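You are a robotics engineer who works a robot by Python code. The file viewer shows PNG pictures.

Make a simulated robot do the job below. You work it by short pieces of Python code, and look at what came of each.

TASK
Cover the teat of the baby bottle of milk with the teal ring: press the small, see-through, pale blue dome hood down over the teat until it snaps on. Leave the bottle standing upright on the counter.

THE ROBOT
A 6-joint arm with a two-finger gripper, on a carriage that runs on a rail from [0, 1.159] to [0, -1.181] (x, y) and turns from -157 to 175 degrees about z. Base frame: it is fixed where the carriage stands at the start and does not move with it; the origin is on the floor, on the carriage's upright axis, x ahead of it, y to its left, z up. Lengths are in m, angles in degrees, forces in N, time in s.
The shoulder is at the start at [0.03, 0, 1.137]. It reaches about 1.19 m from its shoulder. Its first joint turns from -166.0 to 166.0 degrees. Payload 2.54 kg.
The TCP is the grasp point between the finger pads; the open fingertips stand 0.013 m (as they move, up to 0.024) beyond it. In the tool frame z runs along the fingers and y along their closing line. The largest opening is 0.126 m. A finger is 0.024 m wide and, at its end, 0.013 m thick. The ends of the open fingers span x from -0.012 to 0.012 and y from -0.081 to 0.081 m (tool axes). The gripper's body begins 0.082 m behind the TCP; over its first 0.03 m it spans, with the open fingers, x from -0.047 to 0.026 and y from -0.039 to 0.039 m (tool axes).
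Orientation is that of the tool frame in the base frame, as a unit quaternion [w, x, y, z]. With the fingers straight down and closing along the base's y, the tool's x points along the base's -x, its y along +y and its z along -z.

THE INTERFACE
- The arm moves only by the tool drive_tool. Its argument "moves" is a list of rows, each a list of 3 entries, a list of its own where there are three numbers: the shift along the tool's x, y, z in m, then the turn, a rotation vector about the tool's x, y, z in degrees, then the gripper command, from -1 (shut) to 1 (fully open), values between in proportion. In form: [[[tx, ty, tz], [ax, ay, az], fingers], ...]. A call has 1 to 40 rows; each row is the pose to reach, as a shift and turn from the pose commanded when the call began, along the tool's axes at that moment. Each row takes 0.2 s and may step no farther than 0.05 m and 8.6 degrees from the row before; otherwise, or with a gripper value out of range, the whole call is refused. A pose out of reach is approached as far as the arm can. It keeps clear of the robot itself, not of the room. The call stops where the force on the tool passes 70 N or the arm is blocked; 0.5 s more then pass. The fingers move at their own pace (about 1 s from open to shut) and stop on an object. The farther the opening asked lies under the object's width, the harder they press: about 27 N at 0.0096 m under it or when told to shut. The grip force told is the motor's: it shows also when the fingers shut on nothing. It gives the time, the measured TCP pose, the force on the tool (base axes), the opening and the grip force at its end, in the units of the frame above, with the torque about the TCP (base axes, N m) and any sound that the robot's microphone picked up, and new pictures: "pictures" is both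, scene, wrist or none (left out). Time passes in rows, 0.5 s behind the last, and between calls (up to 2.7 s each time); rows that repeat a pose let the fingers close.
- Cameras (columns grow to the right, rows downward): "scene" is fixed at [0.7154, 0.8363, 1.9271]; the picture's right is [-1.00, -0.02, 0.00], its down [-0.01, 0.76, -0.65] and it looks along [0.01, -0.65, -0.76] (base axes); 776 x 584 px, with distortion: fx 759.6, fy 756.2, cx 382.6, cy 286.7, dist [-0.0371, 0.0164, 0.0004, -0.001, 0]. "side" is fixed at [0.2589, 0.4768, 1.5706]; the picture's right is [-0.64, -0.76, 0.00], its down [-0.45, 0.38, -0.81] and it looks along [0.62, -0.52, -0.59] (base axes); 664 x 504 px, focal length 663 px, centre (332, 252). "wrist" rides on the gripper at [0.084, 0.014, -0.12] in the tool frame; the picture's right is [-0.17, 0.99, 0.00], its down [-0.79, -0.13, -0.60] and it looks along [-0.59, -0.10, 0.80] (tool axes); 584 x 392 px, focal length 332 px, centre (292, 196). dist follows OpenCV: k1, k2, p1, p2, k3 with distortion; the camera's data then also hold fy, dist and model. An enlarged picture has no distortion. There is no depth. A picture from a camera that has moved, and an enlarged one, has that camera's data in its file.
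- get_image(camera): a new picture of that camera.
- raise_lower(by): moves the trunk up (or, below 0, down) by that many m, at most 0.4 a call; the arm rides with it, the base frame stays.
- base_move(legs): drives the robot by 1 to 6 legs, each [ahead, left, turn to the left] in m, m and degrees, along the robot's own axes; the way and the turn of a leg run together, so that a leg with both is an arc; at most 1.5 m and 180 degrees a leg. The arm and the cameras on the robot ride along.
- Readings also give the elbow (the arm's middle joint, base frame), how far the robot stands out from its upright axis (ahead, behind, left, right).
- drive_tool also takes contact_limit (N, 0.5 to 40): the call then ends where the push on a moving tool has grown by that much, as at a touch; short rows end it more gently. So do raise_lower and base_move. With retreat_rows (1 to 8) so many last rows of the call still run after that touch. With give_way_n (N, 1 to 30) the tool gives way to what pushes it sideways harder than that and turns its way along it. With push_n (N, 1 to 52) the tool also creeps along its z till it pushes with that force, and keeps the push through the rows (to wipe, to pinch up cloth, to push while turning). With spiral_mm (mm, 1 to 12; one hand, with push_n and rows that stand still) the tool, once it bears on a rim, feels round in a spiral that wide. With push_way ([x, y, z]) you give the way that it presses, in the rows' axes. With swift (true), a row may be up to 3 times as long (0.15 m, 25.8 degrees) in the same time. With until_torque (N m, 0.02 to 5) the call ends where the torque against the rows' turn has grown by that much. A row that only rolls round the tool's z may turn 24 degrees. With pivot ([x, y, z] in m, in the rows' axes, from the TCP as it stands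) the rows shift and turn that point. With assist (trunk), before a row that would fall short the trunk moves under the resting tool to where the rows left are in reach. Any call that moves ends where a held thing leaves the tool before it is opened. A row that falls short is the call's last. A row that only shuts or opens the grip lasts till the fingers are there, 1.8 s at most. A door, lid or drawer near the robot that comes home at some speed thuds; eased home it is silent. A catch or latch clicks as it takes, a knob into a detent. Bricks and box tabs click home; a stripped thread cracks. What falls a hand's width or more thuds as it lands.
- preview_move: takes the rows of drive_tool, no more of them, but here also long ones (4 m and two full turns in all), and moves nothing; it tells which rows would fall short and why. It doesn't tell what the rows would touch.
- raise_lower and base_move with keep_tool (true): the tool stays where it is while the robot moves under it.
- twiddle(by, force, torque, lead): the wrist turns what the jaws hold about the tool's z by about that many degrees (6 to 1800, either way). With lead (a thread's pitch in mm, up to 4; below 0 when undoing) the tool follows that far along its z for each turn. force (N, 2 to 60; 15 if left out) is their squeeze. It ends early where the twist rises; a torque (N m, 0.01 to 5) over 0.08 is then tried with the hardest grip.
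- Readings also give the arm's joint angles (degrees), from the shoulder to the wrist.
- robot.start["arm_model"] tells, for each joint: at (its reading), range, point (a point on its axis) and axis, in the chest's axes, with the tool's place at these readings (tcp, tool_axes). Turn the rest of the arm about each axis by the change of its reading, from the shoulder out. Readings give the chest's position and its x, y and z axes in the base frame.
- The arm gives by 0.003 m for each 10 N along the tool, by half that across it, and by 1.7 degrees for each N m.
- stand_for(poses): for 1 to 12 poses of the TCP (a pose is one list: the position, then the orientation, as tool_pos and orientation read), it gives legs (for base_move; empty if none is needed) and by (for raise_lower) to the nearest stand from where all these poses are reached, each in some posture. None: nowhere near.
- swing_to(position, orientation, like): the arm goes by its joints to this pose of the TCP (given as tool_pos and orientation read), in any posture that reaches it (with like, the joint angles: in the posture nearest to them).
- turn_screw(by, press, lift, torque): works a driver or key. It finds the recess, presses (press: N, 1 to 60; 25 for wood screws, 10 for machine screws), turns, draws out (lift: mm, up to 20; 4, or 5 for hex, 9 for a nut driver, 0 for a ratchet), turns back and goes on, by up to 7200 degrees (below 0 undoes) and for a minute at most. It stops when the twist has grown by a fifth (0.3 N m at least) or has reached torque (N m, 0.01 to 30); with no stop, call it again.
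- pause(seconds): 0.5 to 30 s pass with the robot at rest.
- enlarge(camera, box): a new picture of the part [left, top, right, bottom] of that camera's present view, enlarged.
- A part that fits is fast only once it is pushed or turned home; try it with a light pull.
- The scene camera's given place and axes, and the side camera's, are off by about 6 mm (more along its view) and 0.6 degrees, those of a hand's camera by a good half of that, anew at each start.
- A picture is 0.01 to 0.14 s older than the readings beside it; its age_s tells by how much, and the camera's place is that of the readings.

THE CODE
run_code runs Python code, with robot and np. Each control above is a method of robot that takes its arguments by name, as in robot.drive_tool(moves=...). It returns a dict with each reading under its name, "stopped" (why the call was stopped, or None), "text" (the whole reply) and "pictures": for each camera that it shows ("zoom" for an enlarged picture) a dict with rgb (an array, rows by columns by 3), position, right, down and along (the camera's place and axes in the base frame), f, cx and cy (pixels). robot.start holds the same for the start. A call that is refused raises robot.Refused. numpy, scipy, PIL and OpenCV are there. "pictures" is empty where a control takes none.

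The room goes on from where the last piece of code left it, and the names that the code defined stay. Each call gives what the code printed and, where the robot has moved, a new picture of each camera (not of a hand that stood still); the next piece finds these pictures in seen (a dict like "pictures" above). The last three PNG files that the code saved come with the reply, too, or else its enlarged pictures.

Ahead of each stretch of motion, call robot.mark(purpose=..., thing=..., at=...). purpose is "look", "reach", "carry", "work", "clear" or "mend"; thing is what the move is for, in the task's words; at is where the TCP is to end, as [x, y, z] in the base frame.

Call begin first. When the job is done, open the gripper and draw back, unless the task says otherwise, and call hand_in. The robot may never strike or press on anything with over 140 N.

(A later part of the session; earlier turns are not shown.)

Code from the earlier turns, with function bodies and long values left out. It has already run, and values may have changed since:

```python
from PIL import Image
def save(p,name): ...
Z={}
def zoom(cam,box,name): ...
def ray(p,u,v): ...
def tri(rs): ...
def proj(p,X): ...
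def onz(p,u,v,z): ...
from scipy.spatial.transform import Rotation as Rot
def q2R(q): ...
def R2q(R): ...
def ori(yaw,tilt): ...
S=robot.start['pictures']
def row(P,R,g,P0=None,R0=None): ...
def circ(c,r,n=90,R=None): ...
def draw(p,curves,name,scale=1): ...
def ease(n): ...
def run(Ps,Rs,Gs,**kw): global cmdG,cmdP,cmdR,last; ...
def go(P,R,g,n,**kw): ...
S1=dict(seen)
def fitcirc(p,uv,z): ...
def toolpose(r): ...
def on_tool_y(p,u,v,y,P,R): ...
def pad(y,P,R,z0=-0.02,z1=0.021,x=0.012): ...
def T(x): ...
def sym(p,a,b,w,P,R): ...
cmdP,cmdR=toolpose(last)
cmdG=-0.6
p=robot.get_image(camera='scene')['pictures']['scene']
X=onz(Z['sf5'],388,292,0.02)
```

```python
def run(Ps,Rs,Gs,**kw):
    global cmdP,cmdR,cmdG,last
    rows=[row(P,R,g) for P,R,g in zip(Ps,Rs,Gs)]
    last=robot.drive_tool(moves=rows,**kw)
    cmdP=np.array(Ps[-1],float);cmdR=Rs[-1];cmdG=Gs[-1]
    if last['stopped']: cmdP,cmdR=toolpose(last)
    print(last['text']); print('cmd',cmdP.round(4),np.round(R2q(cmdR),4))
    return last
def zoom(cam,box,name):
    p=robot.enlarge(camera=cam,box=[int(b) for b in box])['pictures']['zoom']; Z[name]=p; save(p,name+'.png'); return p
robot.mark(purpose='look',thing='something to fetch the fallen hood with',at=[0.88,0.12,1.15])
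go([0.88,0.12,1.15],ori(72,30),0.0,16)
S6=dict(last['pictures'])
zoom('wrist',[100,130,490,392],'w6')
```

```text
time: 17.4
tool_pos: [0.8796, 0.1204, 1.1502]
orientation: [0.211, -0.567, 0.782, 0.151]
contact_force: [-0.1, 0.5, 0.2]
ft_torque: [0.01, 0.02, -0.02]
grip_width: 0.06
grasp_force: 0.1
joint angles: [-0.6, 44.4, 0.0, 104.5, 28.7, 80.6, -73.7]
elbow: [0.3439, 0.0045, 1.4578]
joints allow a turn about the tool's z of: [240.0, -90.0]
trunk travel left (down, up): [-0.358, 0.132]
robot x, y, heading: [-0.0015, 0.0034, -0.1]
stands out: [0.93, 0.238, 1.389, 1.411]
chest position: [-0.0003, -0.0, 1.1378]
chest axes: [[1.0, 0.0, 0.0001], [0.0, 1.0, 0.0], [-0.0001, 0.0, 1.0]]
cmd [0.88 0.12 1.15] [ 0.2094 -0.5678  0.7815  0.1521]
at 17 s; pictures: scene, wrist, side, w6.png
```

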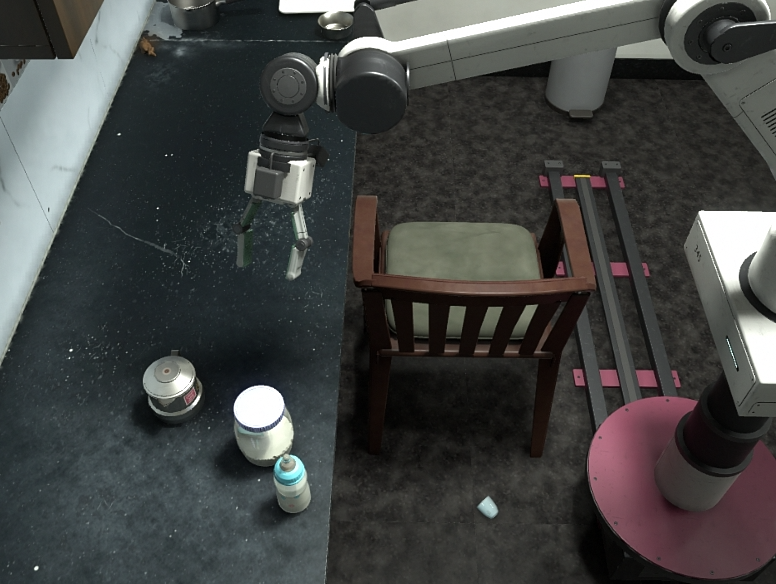

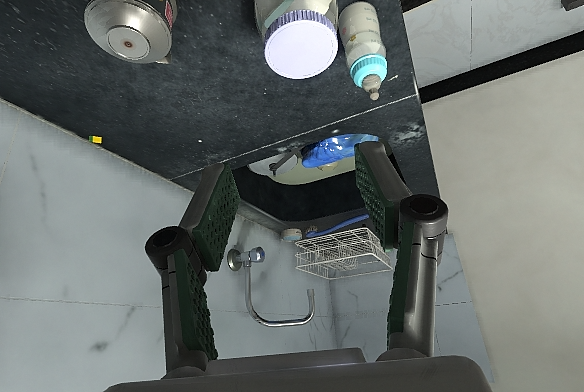

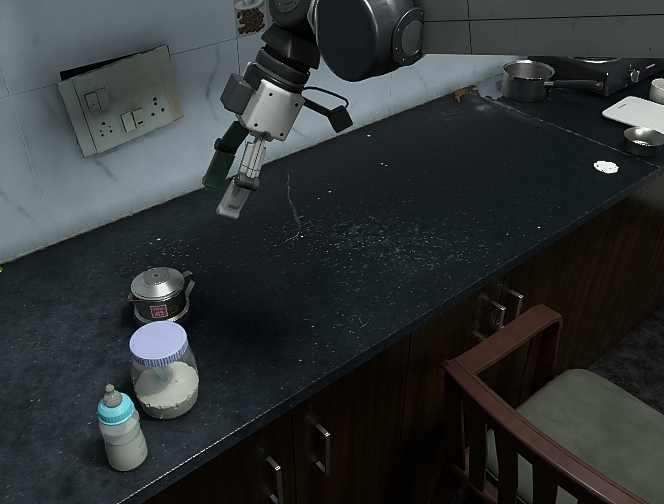

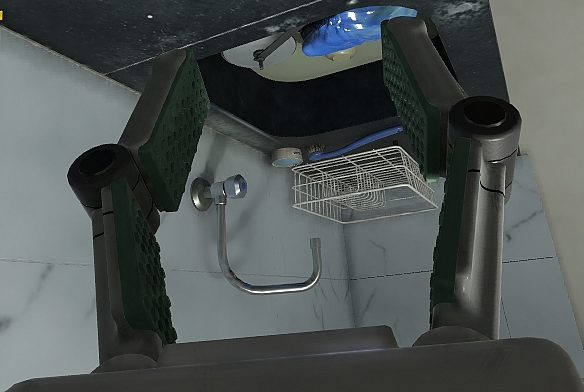

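```python
for nm,box in (('k1',[235,115,385,215]),('k2',[270,190,400,277])):
    p=zoom('wrist',box,nm); Image.fromarray(np.asarray(p['rgb']).astype(np.uint8)[::-1,::-1]).resize((1168,784),Image.LANCZOS).save(nm+'.png')
zoom('side',[490,30,664,162],'k3')
for nm,u,v in (('brush head',310,154),('brush end',402,129),('sink near',330,16),('sink far',310,137)): print(nm,onz(Z['w6'],u,v,0.835).round(3))
print('yellow',onz(S6['wrist'],96,139,0.835))
```

```text
brush head [1.296 1.143 0.835]
brush end [1.045 1.108 0.835]
sink near [1.007 0.565 0.835]
sink far [1.241 1.019 0.835]
Traceback (most recent call last):
  File "code18", line 6, in <module>
    print('yellow',onz(S6['wrist'],96,139,0.835))
                       ~~^^^^^^^^^
KeyError: 'wrist'
at 17 s; pictures: k1.png, k2.png, k3.png
```

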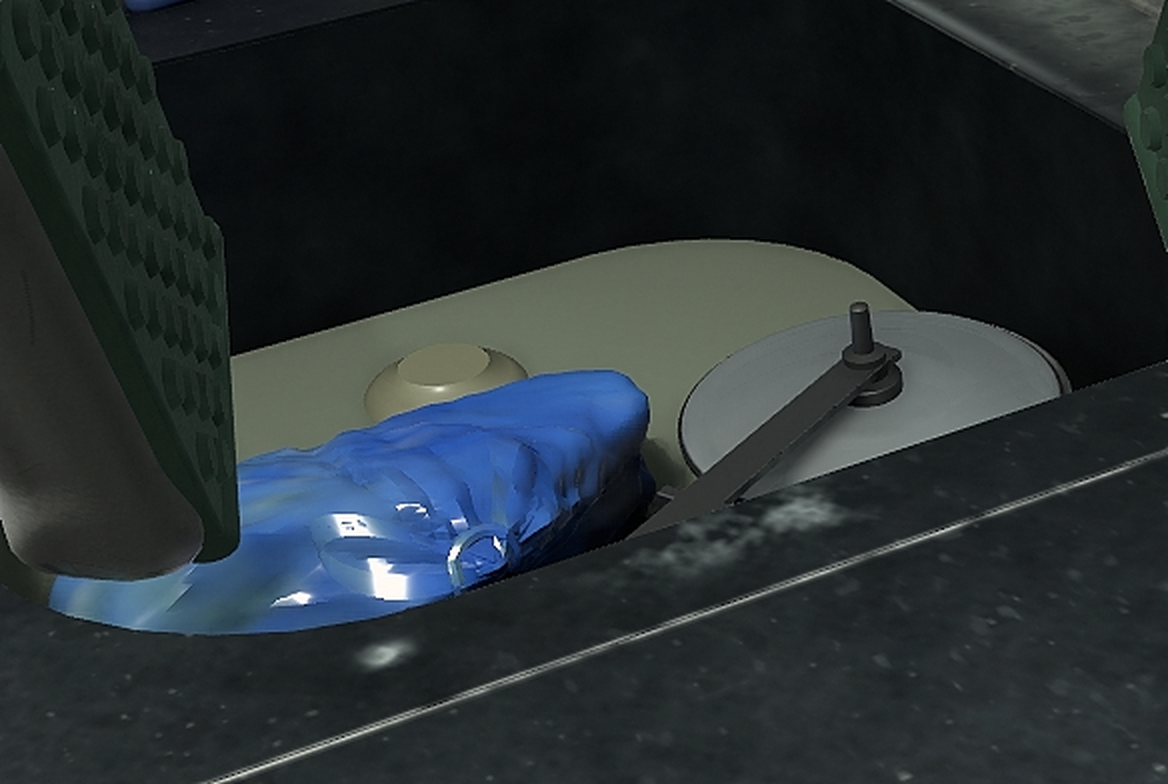

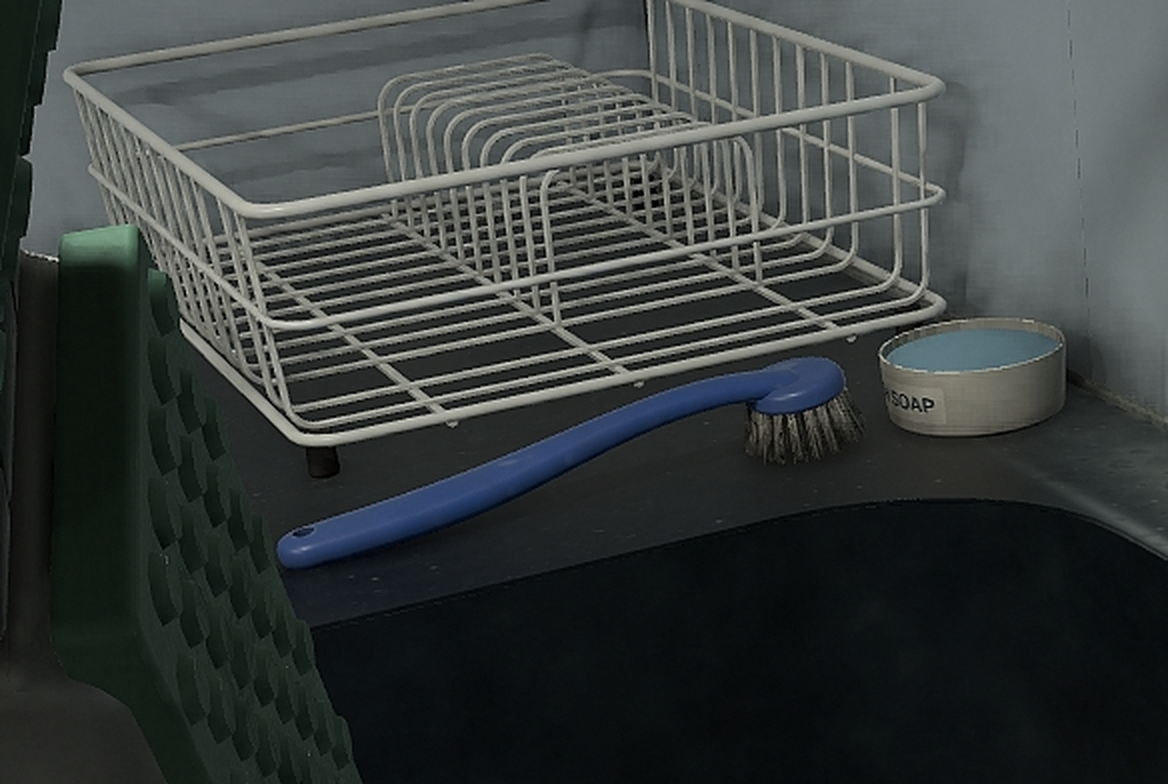

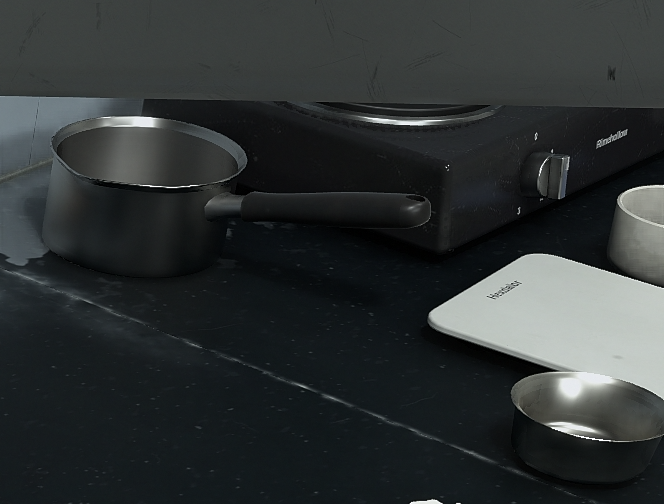

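```python
he,e1=tri([ray(Z['a2'],442,10),ray(Z['k3'],426,210)]); hr,e2=tri([ray(Z['a2'],297,44),ray(Z['k3'],250,207)]); pc,e3=tri([ray(Z['a2'],194,31),ray(Z['k3'],150,151)])
print(he,e1,hr,e2,pc,e3)
hd=(hr-he)/np.linalg.norm(hr-he); print(hd)
yawp=np.degrees(np.arctan2(*(pc-he)[[1,0]])); tiltp=np.degrees(np.arccos(-hd[2])); print(yawp,tiltp)
Rp=ori(yawp,tiltp)*Rot.from_euler('z',-90,degrees=True)
OFF=np.array([-0.005,0.001,-0.008])
Gp=he+OFF+hd*0.03; print(Gp)
print(robot.stand_for(poses=[Gp.tolist()+R2q(Rp)])['text'])
print(robot.preview_move(moves=[row([0.98,Gp[1]+0.9-0.005,0.985],Rp,0.0)])['text'])
# scoop: pan axis level, opening to -x
up_t=Rp.inv().apply([0,0,1]); fw_t=Rp.inv().apply([np.cos(np.radians(yawp)),np.sin(np.radians(yawp)),0])
Rs_=Rot.align_vectors([[-1,0,0],[0,0,-1]],[up_t,fw_t])[0]
for x in (0.5,0.35,0.16): print(x,robot.stand_for(poses=[[x,-0.04,0.26]+R2q(Rs_)])['text'])
```

```text
[ 1.04425247 -1.07459947  0.93037384] [np.float64(0.0002), np.float64(0.0002)] [ 1.17731814 -1.08518901  0.89061961] [np.float64(0.0015), np.float64(0.0015)] [ 1.26360207 -1.0805675   0.90612341] [np.float64(0.0002), np.float64(0.0002)]
[ 0.9553802  -0.07603039 -0.28542607]
-1.5585109922710545 73.41568125067032
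[ 1.06791387 -1.07588038  0.91381106]
legs: [[-0.0002, -0.9002, 0.0]]
by: -0.1
every row is in reach
0.5 legs: [[0.0001, 0.4498, 0.0], [0.0, 0.0, 15.0]]
by: -0.3
0.35 legs: None
by: None
0.16 legs: None
by: None
at 17 s; pictures: scene, wrist, side
```

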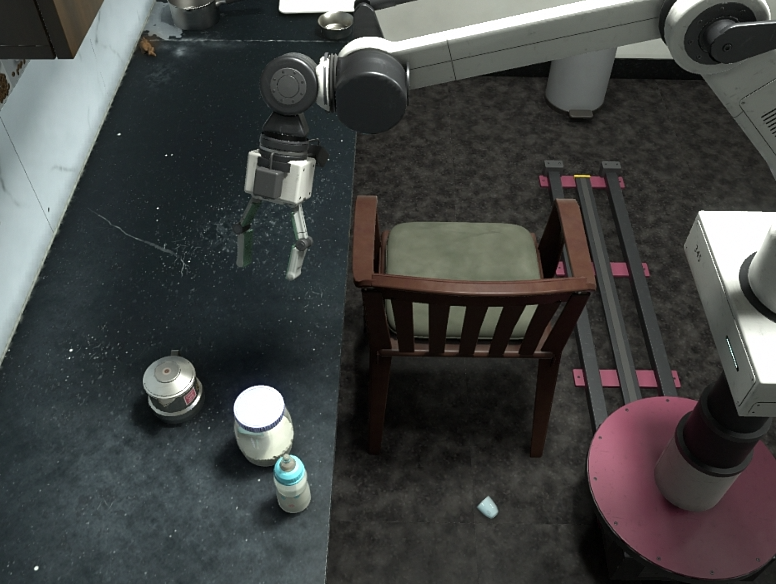

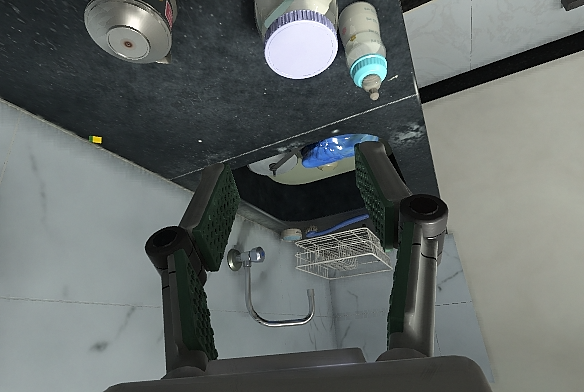

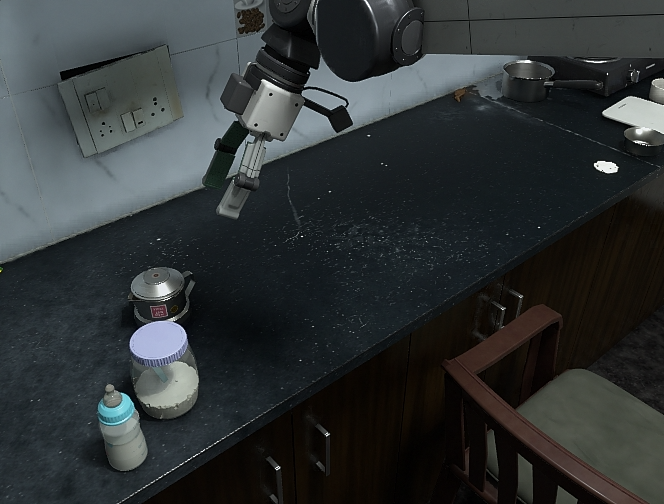

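```python
robot.mark(purpose='mend',thing='saucepan, to scoop up the fallen hood',at=Gp.round(4).tolist())
go([0.975,Gp[1]+0.9+0.002,0.975],Rp,0.0,16)
if not last['stopped']:
    last=robot.base_move(legs=[[0,-0.9,0]]); print(last['text'])
    cmdP,cmdR=toolpose(last); L7=last
    zoom('side',[490,30,664,162],'d7'); zoom('scene',[160,0,360,100],'s7')
```

```text
time: 21.2
tool_pos: [0.976, -0.1751, 0.9747]
orientation: [0.417, -0.559, 0.573, -0.431]
contact_force: [0.0, -0.8, -0.4]
ft_torque: [0.0, 0.0, 0.04]
grip_width: 0.06
grasp_force: 0.2
joint angles: [13.2, 59.2, 0.0, 141.9, 34.4, 19.9, -126.2]
elbow: [0.4035, -0.0897, 1.3658]
joints allow a turn about the tool's z of: [300.0, -40.0]
trunk travel left (down, up): [-0.358, 0.132]
robot x, y, heading: [-0.0015, 0.0034, -0.1]
stands out: [1.011, 0.238, 1.389, 1.411]
chest position: [-0.0001, -0.0, 1.1378]
chest axes: [[1.0, 0.0, -0.0001], [0.0, 1.0, 0.0], [0.0001, 0.0, 1.0]]
cmd [ 0.975  -0.1739  0.975 ] [ 0.4169 -0.5591  0.5745 -0.4284]
time: 26.2
tool_pos: [0.9763, -1.093, 0.9752]
orientation: [0.418, -0.558, 0.573, -0.43]
contact_force: [0.1, 0.4, -0.4]
ft_torque: [-0.01, 0.02, -0.04]
grip_width: 0.06
grasp_force: 0.0
joint angles: [13.2, 59.2, 0.0, 141.9, 34.4, 19.9, -126.2]
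elbow: [0.4047, -1.0085, 1.3666]
trunk travel left (down, up): [-0.358, 0.132]
robot x, y, heading: [-0.001, -0.9199, -0.2]
stands out: [1.011, 0.238, 2.308, 0.492]
chest position: [-0.0002, -0.9185, 1.1379]
chest axes: [[1.0, -0.0001, 0.0], [0.0001, 1.0, 0.0001], [0.0, -0.0001, 1.0]]
at 26 s; pictures: scene, wrist, side, d7.png, s7.png
```

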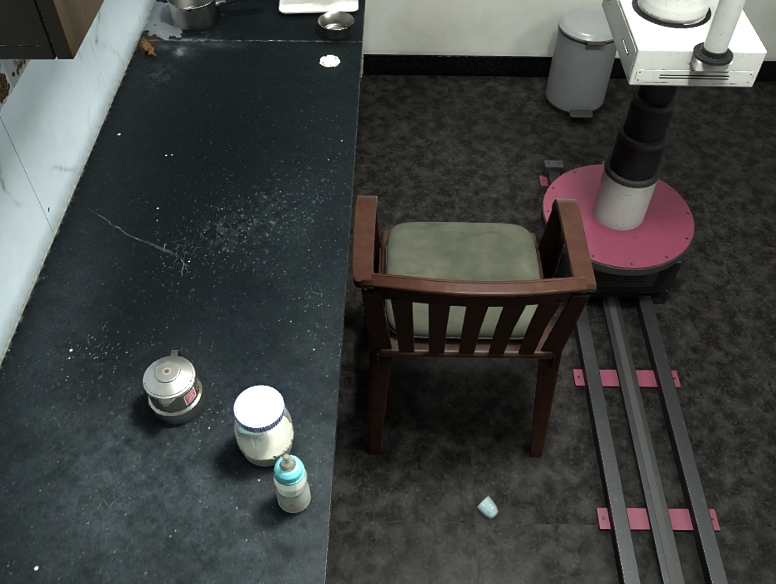

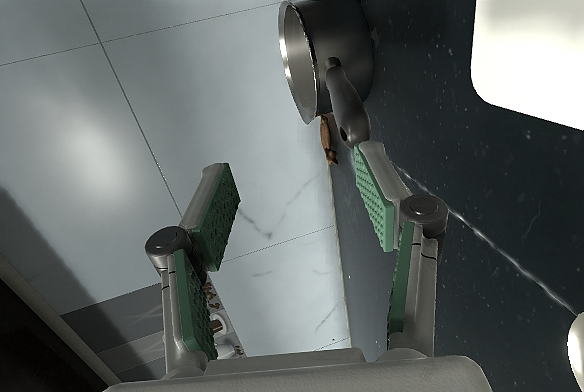

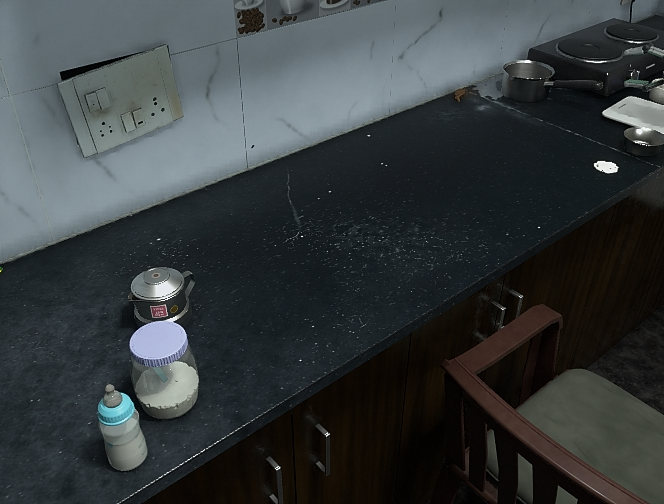

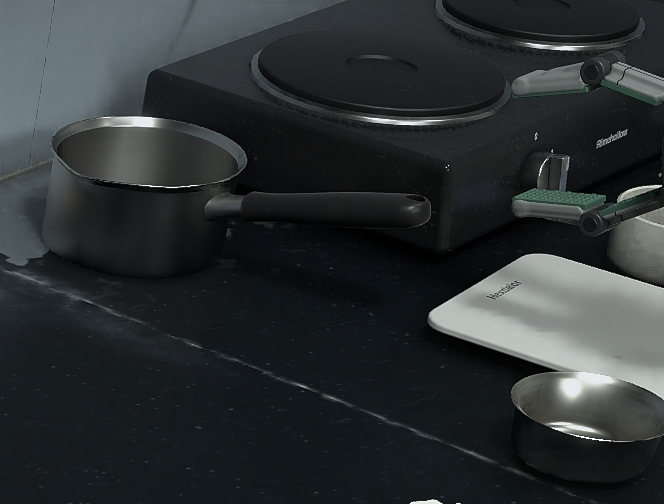

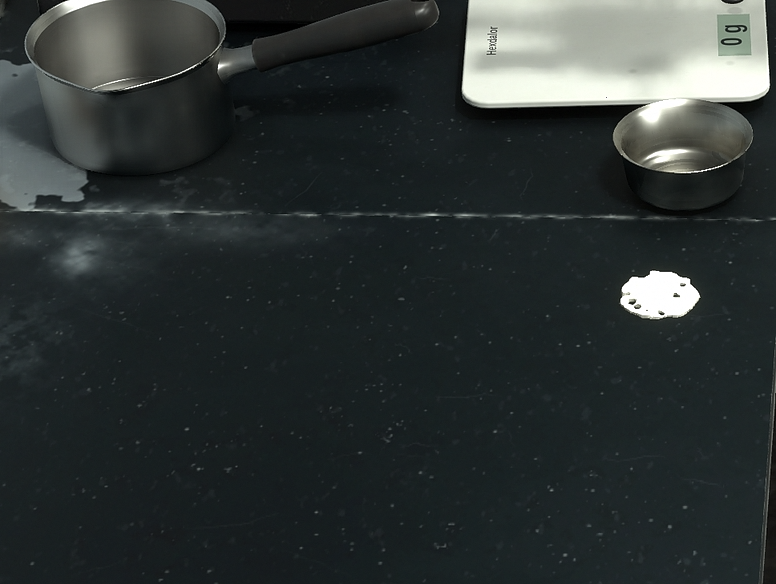

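```python
S7=dict(seen)
zoom('wrist',[170,0,450,188],'w7')
P7,R7=toolpose(L7)
for nm,a,b in (('end',(350,143),(428,210)),('hole',(343,133),(413,198)),('root',(335,74),(247,207)),('rimc',(297,62),(150,151))):
    x,e=tri([ray(S7['wrist'],*a),ray(Z['d7'],*b)]); print(nm,x.round(4),e,R7.inv().apply(x-P7).round(4))
for nm,a,b in (('low tip cam side',(357,144),(531,189)),('up tip far side',(241,199),(512,94))):
    x,e=tri([ray(S7['wrist'],*a),ray(Z['d7'],*b)]); print(nm,x.round(4),e,R7.inv().apply(x-P7).round(4))
print('scale corner',tri([ray(S7['wrist'],474,94),ray(Z['d7'],428,318)]))
```

```text
end [ 1.0394 -1.0726  0.9256] [np.float64(0.0065), np.float64(0.0065)] [-0.0221  0.0301  0.0739]
hole [ 1.0524 -1.0752  0.927 ] [np.float64(0.0086), np.float64(0.0086)] [-0.0199  0.0251  0.0861]
root [ 1.1739 -1.0784  0.883 ] [np.float64(0.0085), np.float64(0.0085)] [-0.02    0.0333  0.2151]
rimc [ 1.2604 -1.0781  0.8978] [np.float64(0.0094), np.float64(0.0094)] [-0.0227 -0.0052  0.2939]
low tip cam side [ 0.9873 -1.1008  0.9459] [np.float64(0.009), np.float64(0.009)] [0.0075 0.025  0.0189]
up tip far side [ 1.0079 -1.0769  1.007 ] [np.float64(0.01), np.float64(0.01)] [-0.0169 -0.0393  0.021 ]
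scale corner (array([ 1.02591294, -1.08882899,  0.84853504]), [np.float64(0.0078), np.float64(0.0078)])
at 26 s; pictures: w7.png
```

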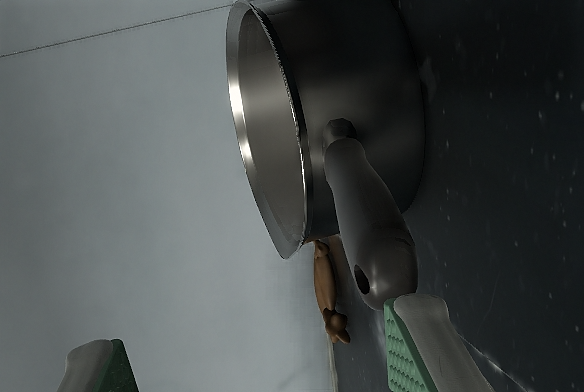

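```python
pts=[(-0.003,0.007,0.005),(-0.009,0.021,0.017),(-0.014,0.033,0.032),(-0.0165,0.0375,0.05),(-0.0165,0.0375,0.07),(-0.0165,0.0375,0.088),(-0.0165,0.0375,0.101)]
Ps=[cmdP+cmdR.apply(p) for p in pts]
run(Ps,[cmdR]*7,[-0.05,-0.1,-0.15,-0.22,-0.22,-0.22,-0.22],contact_limit=4)
L8=last
zoom('side',[510,40,664,157],'d8'); zoom('wrist',[120,40,480,282],'w8')
```

```text
time: 31.4
tool_pos: [1.0622, -1.0796, 0.9098]
orientation: [0.418, -0.559, 0.573, -0.43]
contact_force: [0.0, 0.6, -0.2]
ft_torque: [-0.02, 0.03, -0.03]
grip_width: 0.0481
grasp_force: 0.0
joint angles: [10.8, 73.1, 0.0, 134.9, 28.8, 18.7, -120.3]
elbow: [0.4497, -1.0011, 1.2684]
joints allow a turn about the tool's z of: [290.0, -50.0]
trunk travel left (down, up): [-0.358, 0.132]
robot x, y, heading: [-0.001, -0.9202, -0.2]
stands out: [1.096, 0.238, 2.308, 0.492]
chest position: [-0.0002, -0.9187, 1.1379]
chest axes: [[1.0, 0.0, 0.0], [0.0, 1.0, 0.0], [0.0, 0.0, 1.0]]
cmd [ 1.0632 -1.0789  0.9109] [ 0.4181 -0.5582  0.5732 -0.4301]
at 31 s; pictures: scene, wrist, side, d8.png, w8.png
```

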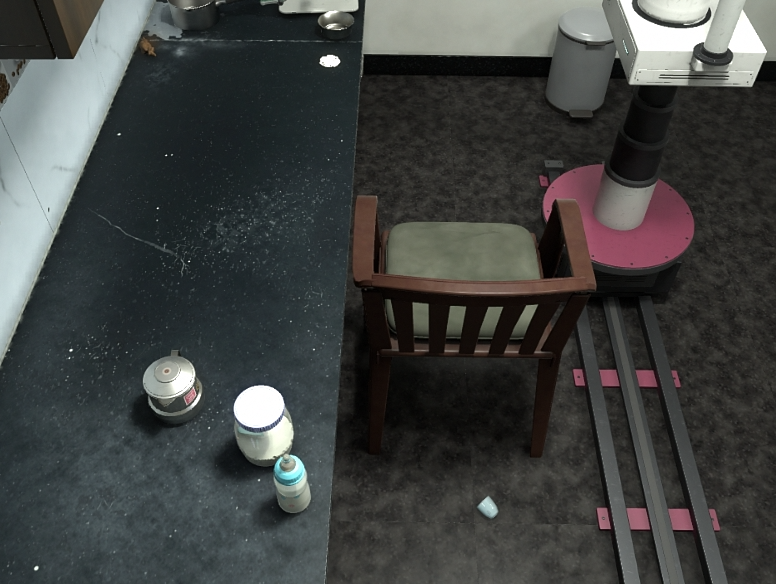

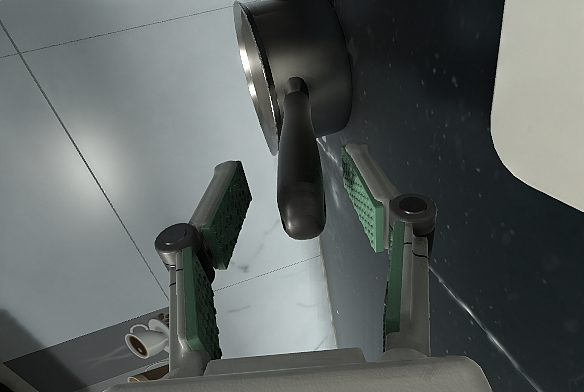

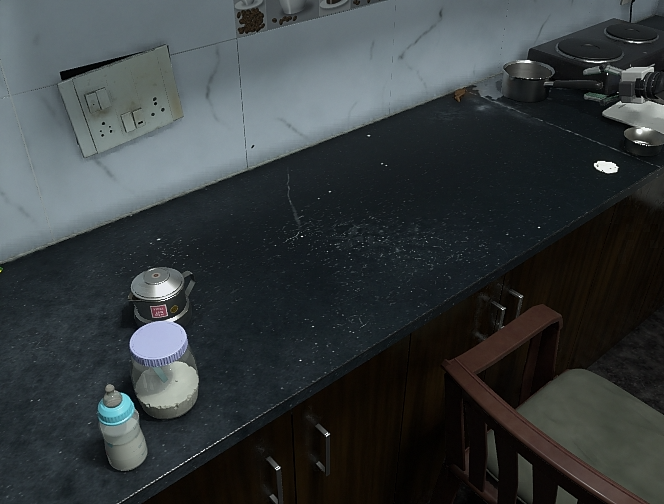

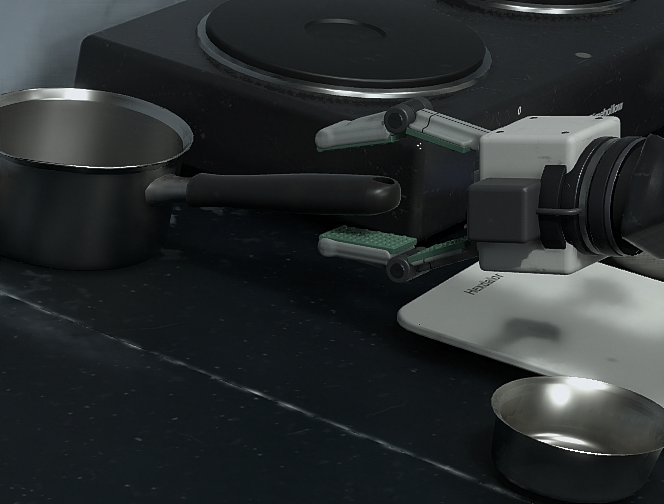

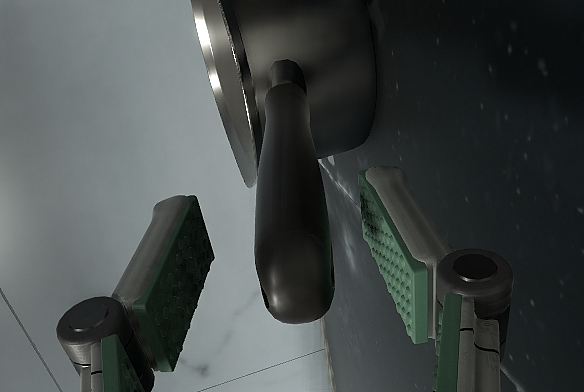

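```python
Pt=cmdP+cmdR.apply([0,0.0015,0.008])
gs=[-0.3,-0.42,-0.54,-0.64,-0.72,-0.8,-0.88]
run([(cmdP+Pt)/2]+[Pt]*6,[cmdR]*7,gs,contact_limit=8)
L9=last
zoom('side',[510,40,664,157],'d9'); zoom('wrist',[120,40,480,282],'w9')
```

```text
time: 34.2
tool_pos: [1.0699, -1.082, 0.9057]
orientation: [0.418, -0.56, 0.572, -0.43]
contact_force: [0.5, 0.0, -0.9]
mean force: [0.41, 0.11, -0.56]
ft_torque: [0.01, 0.06, 0.01]
grip_width: 0.0207
grasp_force: 25.9
joint angles: [10.8, 74.3, 0.0, 133.8, 28.8, 18.8, -120.2]
elbow: [0.4537, -0.9983, 1.2613]
joints allow a turn about the tool's z of: [290.0, -50.0]
trunk travel left (down, up): [-0.358, 0.132]
robot x, y, heading: [-0.001, -0.9202, -0.2]
stands out: [1.1, 0.237, 2.308, 0.492]
chest position: [-0.0001, -0.9188, 1.1379]
chest axes: [[1.0, 0.0, -0.0001], [0.0, 1.0, 0.0], [0.0001, 0.0, 1.0]]
cmd [ 1.0704 -1.0791  0.9072] [ 0.4181 -0.5582  0.5732 -0.4301]
at 34 s; pictures: scene, wrist, side, d9.png, w9.png
```

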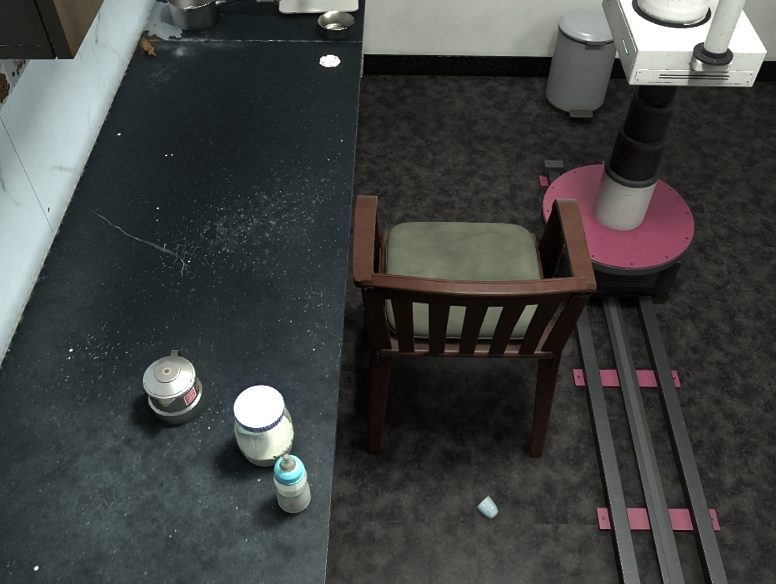

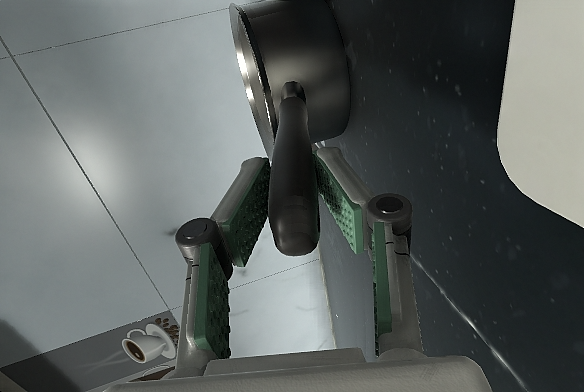

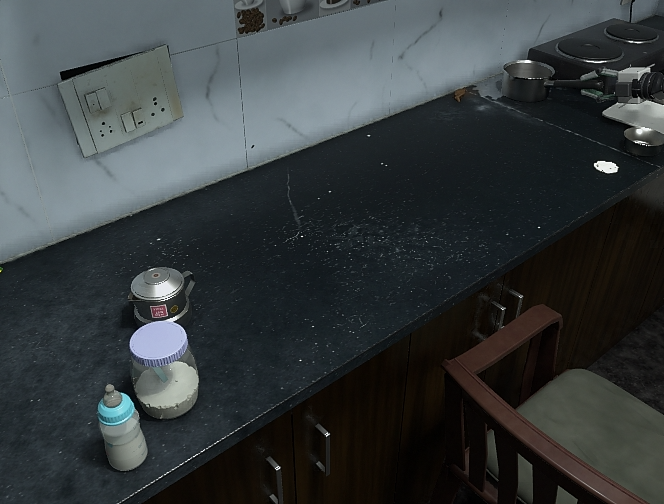

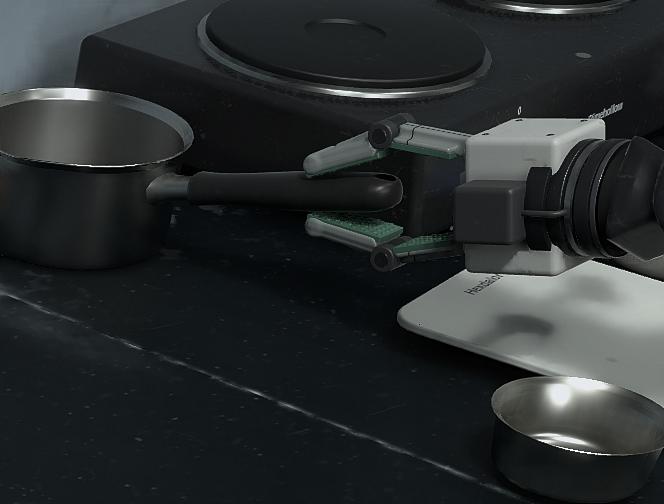

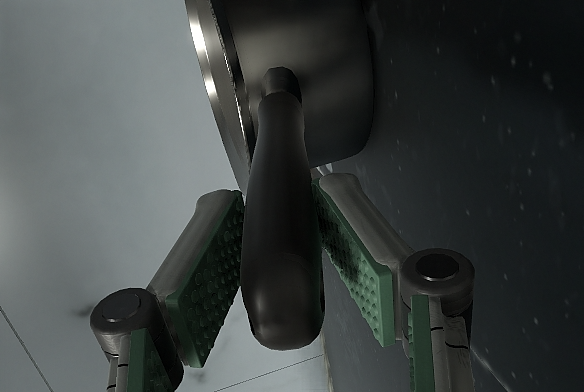

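```python
PanP,PanR=cmdP.copy(),cmdR
Ps=[cmdP+[0,0,h] for h in (0.002,0.004,0.007,0.010,0.012,0.012,0.012)]
run(Ps,[cmdR]*7,[-0.88]*7,contact_limit=7)
zoom('side',[490,30,664,162],'d10'); zoom('wrist',[120,40,480,282],'w10')
```

```text
time: 35.9
tool_pos: [1.0689, -1.0793, 0.9191]
orientation: [0.418, -0.56, 0.572, -0.429]
contact_force: [-0.9, 0.1, -2.9]
mean force: [0.51, -0.38, -2.31]
ft_torque: [0.03, 0.3, 0.06]
grip_width: 0.0212
grasp_force: 25.8
joint angles: [10.8, 72.9, 0.0, 133.3, 28.9, 18.8, -120.4]
elbow: [0.4489, -0.998, 1.2698]
joints allow a turn about the tool's z of: [290.0, -50.0]
trunk travel left (down, up): [-0.358, 0.132]
robot x, y, heading: [-0.001, -0.9202, -0.2]
stands out: [1.1, 0.238, 2.308, 0.492]
chest position: [0.0, -0.9188, 1.1379]
chest axes: [[1.0, 0.0, -0.0002], [0.0, 1.0, 0.0], [0.0002, 0.0, 1.0]]
cmd [ 1.0704 -1.0791  0.9192] [ 0.4181 -0.5582  0.5732 -0.4301]
at 36 s; pictures: scene, wrist, side, d10.png, w10.png
```

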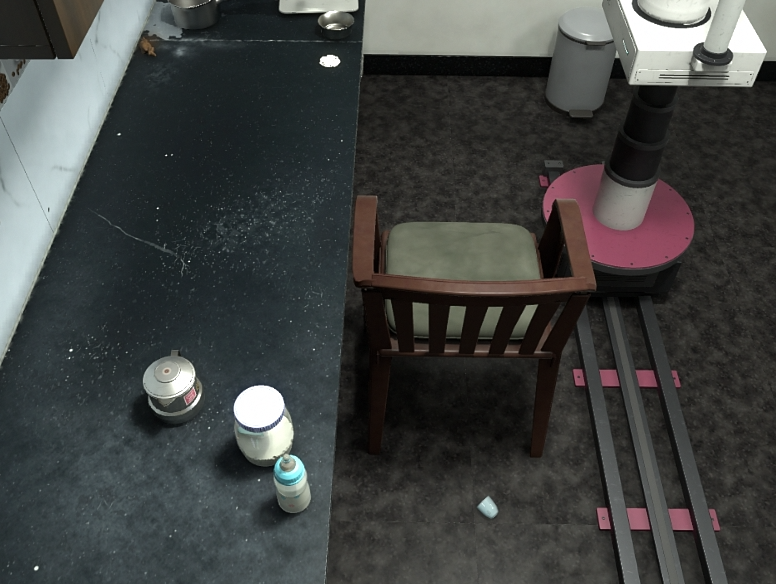

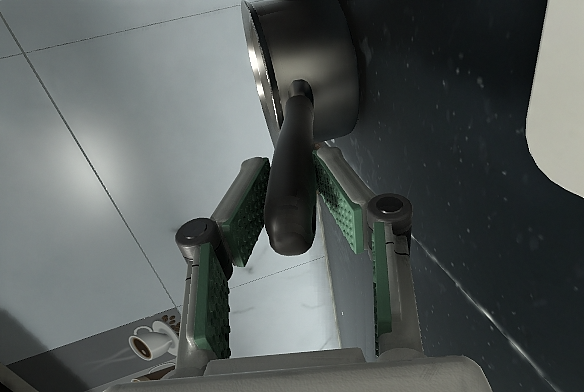

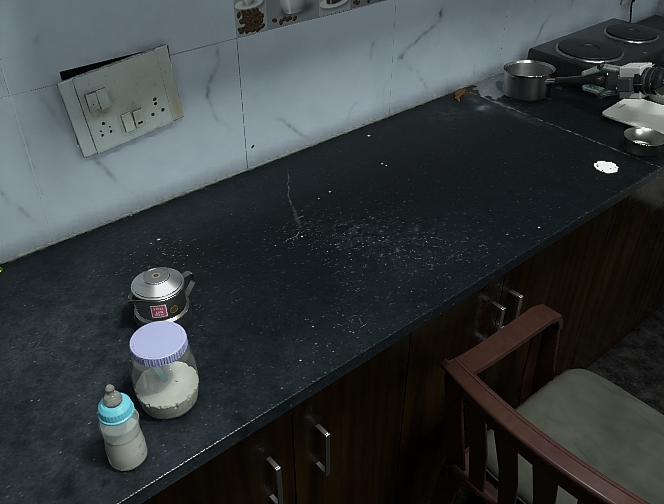

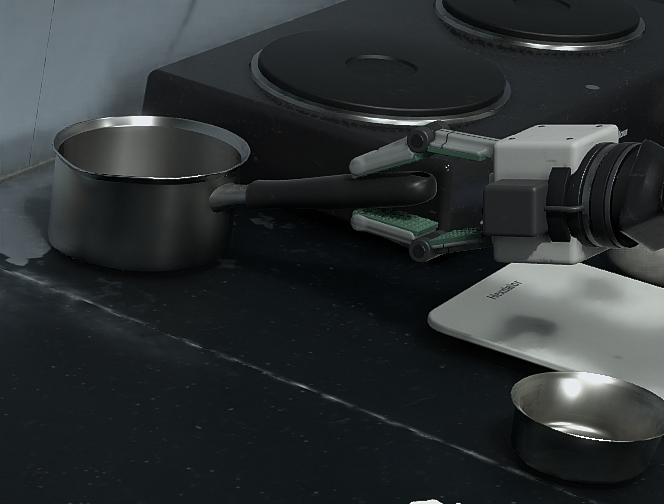

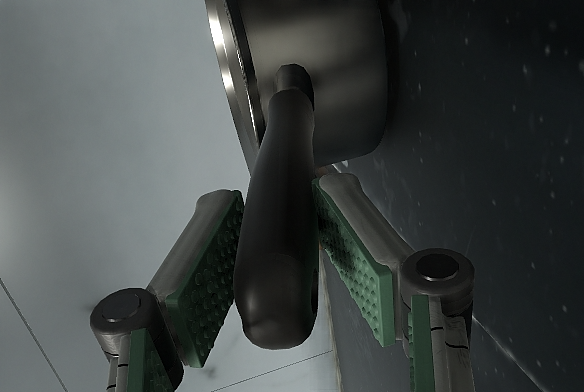

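```python
def Ry(a): return Rot.from_euler('y',a,degrees=True)
def Rz(a): return Rot.from_euler('z',a,degrees=True)
def Rx(a): return Rot.from_euler('x',a,degrees=True)
go(cmdP+[-0.008,0,0.016],Ry(-5)*cmdR,-0.88,6,contact_limit=8)
zoom('wrist',[120,40,480,282],'w11a')
r=robot.pause(seconds=2); print(r['text']); L11=r
zoom('side',[490,20,664,152],'d11'); zoom('wrist',[120,40,480,282],'w11')
```

```text
time: 38.5
tool_pos: [1.0616, -1.0793, 0.9342]
orientation: [0.443, -0.539, 0.553, -0.454]
contact_force: [0.3, 0.0, -2.5]
ft_torque: [0.0, 0.4, -0.03]
grip_width: 0.0217
grasp_force: 25.9
joint angles: [10.9, 72.1, 0.0, 135.4, 39.8, 14.6, -130.6]
elbow: [0.447, -0.9992, 1.276]
joints allow a turn about the tool's z of: [300.0, -40.0]
trunk travel left (down, up): [-0.358, 0.132]
robot x, y, heading: [-0.001, -0.9202, -0.2]
stands out: [1.091, 0.237, 2.308, 0.492]
chest position: [0.0, -0.9187, 1.1379]
chest axes: [[1.0, 0.0, -0.0002], [0.0, 1.0, 0.0], [0.0002, 0.0, 1.0]]
cmd [ 1.0624 -1.0791  0.9352] [ 0.4427 -0.5389  0.5544 -0.4541]
time: 40.5
tool_pos: [1.0616, -1.0792, 0.9342]
orientation: [0.445, -0.539, 0.553, -0.454]
contact_force: [-0.9, 0.4, -2.7]
mean force: [-0.31, -0.04, -2.85]
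ft_torque: [0.0, 0.38, -0.06]
grip_width: 0.0217
grasp_force: 26.7
joint angles: [10.9, 72.1, 0.0, 135.5, 40.1, 14.6, -130.8]
elbow: [0.447, -0.9992, 1.276]
trunk travel left (down, up): [-0.358, 0.132]
robot x, y, heading: [-0.001, -0.9202, -0.2]
stands out: [1.091, 0.238, 2.308, 0.492]
chest position: [0.0, -0.9188, 1.1379]
chest axes: [[1.0, 0.0, -0.0002], [0.0, 1.0, 0.0], [0.0002, 0.0, 1.0]]
at 41 s; pictures: scene, wrist, side, w11a.png, d11.png, w11.png
```

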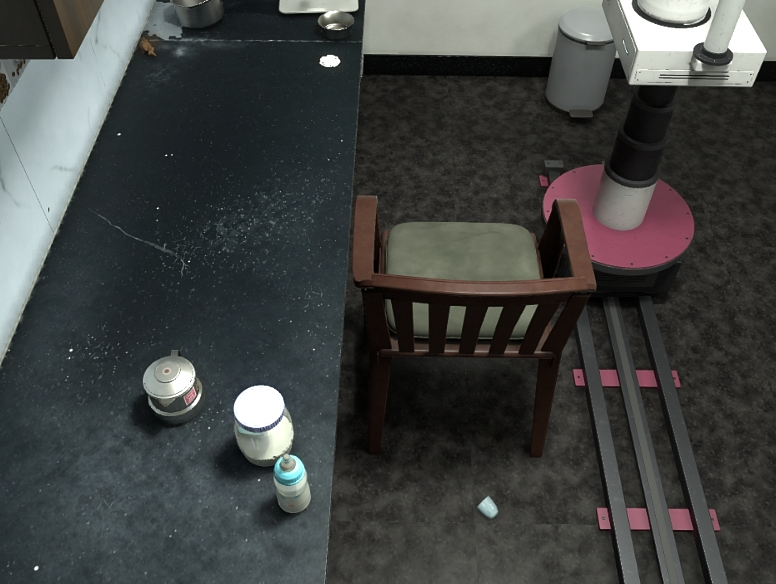

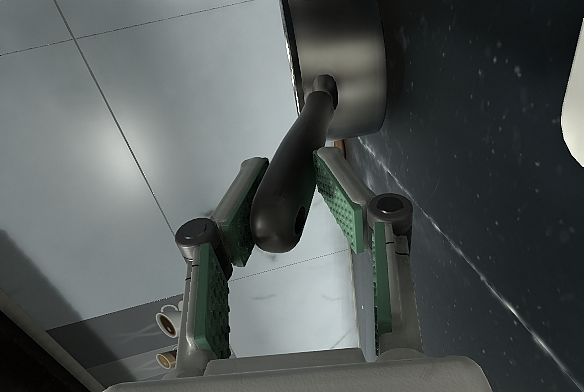

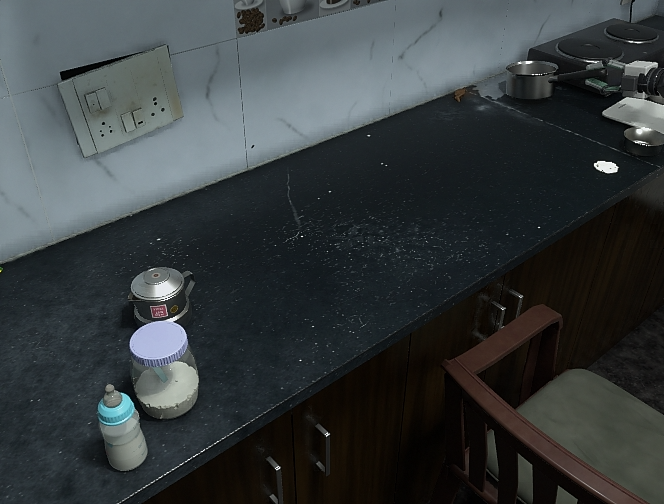

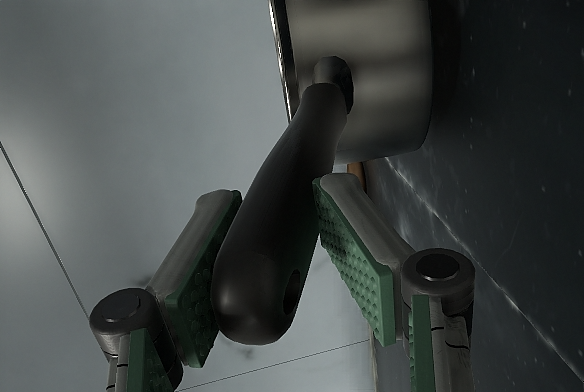

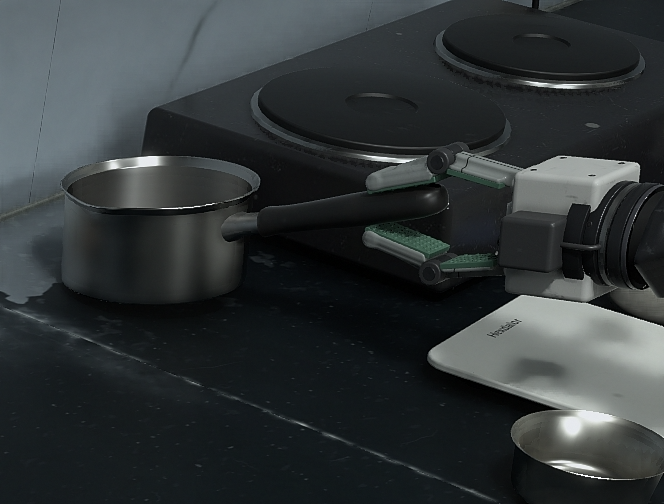

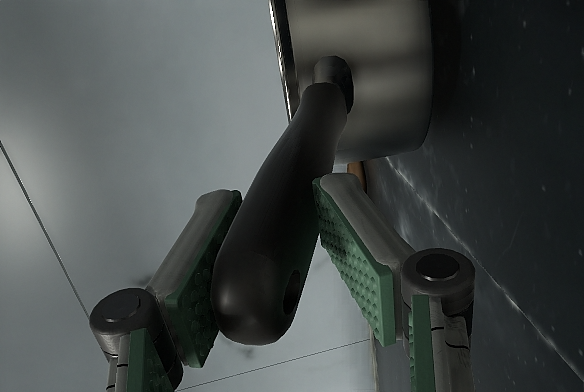

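```python
go(cmdP+[-0.004,0.004,0.025],cmdR,-0.88,6,contact_limit=8)
zoom('wrist',[120,40,480,282],'w12a')
r=robot.pause(seconds=2); print(r['text']); L12=r
zoom('side',[490,20,664,152],'d12'); zoom('wrist',[120,40,480,282],'w12')
```

```text
time: 42.4
tool_pos: [1.0581, -1.075, 0.9595]
orientation: [0.443, -0.54, 0.555, -0.452]
contact_force: [-0.3, 0.7, -3.8]
ft_torque: [-0.01, 0.59, 0.01]
grip_width: 0.0217
grasp_force: 26.7
joint angles: [10.7, 69.0, 0.0, 134.7, 38.7, 14.8, -129.4]
elbow: [0.4386, -0.9966, 1.2985]
joints allow a turn about the tool's z of: [300.0, -40.0]
trunk travel left (down, up): [-0.358, 0.132]
robot x, y, heading: [-0.001, -0.9202, -0.2]
stands out: [1.087, 0.238, 2.308, 0.492]
chest position: [0.0001, -0.9188, 1.1379]
chest axes: [[1.0, 0.0, -0.0003], [0.0, 1.0, 0.0], [0.0003, 0.0, 1.0]]
cmd [ 1.0584 -1.0751  0.9602] [ 0.4427 -0.5389  0.5544 -0.4541]
time: 44.4
tool_pos: [1.0582, -1.0751, 0.9595]
orientation: [0.443, -0.54, 0.555, -0.452]
contact_force: [0.4, 0.4, -4.0]
mean force: [-0.13, -0.06, -3.8]
ft_torque: [0.0, 0.6, 0.01]
grip_width: 0.0217
grasp_force: 26.8
joint angles: [10.7, 69.0, 0.0, 134.7, 38.7, 14.8, -129.4]
elbow: [0.4386, -0.9966, 1.2985]
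trunk travel left (down, up): [-0.358, 0.132]
robot x, y, heading: [-0.001, -0.9202, -0.2]
stands out: [1.087, 0.238, 2.308, 0.492]
chest position: [0.0001, -0.9188, 1.1379]
chest axes: [[1.0, 0.0, -0.0003], [0.0, 1.0, 0.0], [0.0003, 0.0, 1.0]]
at 44 s; pictures: scene, wrist, side, w12a.png, d12.png, w12.png
```

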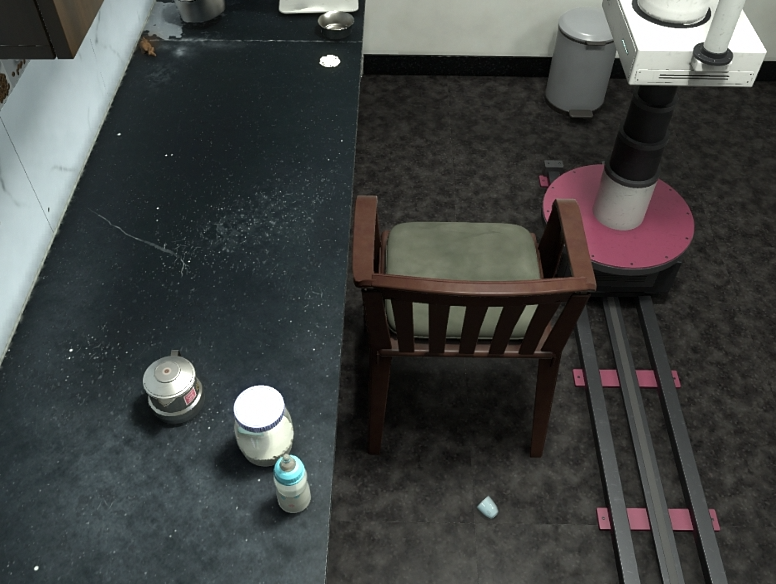

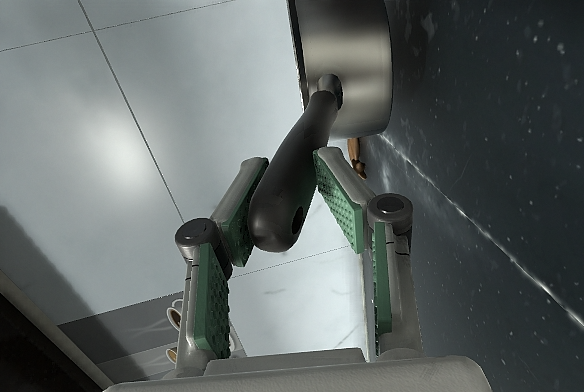

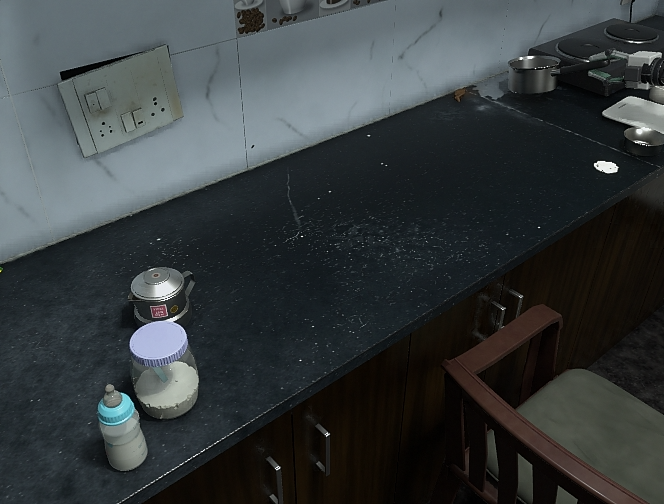

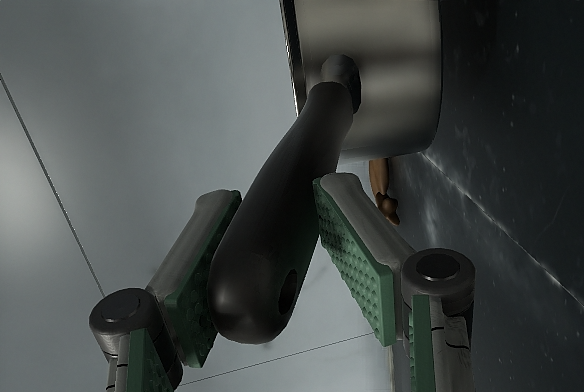

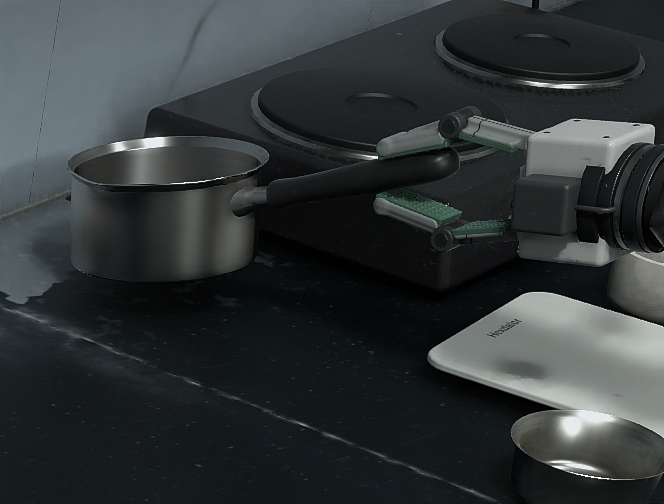

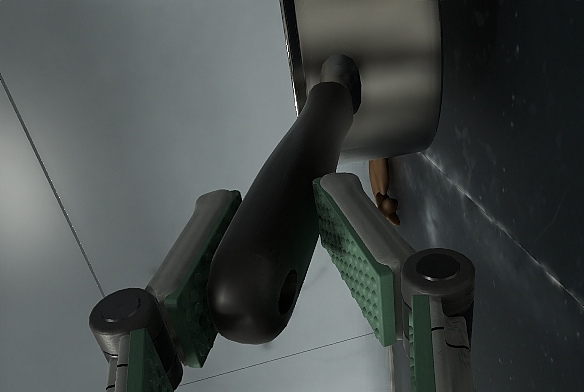

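```python
zoom('scene',[575,470,705,568],'r1')
zoom('scene',[530,345,690,465],'r2')
zoom('side',[420,318,664,503],'r3')
for z in (0.35,0.4,0.45): print('seat rear',onz(S['scene'],460,353,z).round(3))
for z in (0.68,0.72,0.76,0.8): x=onz(S['scene'],475,294,z); print('top rail rear',x.round(3),proj(Z['r3'],x).round())
```

```text
seat rear [ 0.539 -0.309  0.35 ]
seat rear [ 0.545 -0.273  0.4  ]
seat rear [ 0.55  -0.236  0.45 ]
top rail rear [ 0.536 -0.227  0.68 ] [371. 382.]
top rail rear [ 0.542 -0.193  0.72 ] [341. 364.]
top rail rear [ 0.548 -0.159  0.76 ] [309. 345.]
top rail rear [ 0.553 -0.125  0.8  ] [274. 323.]
at 44 s; pictures: r1.png, r2.png, r3.png
```

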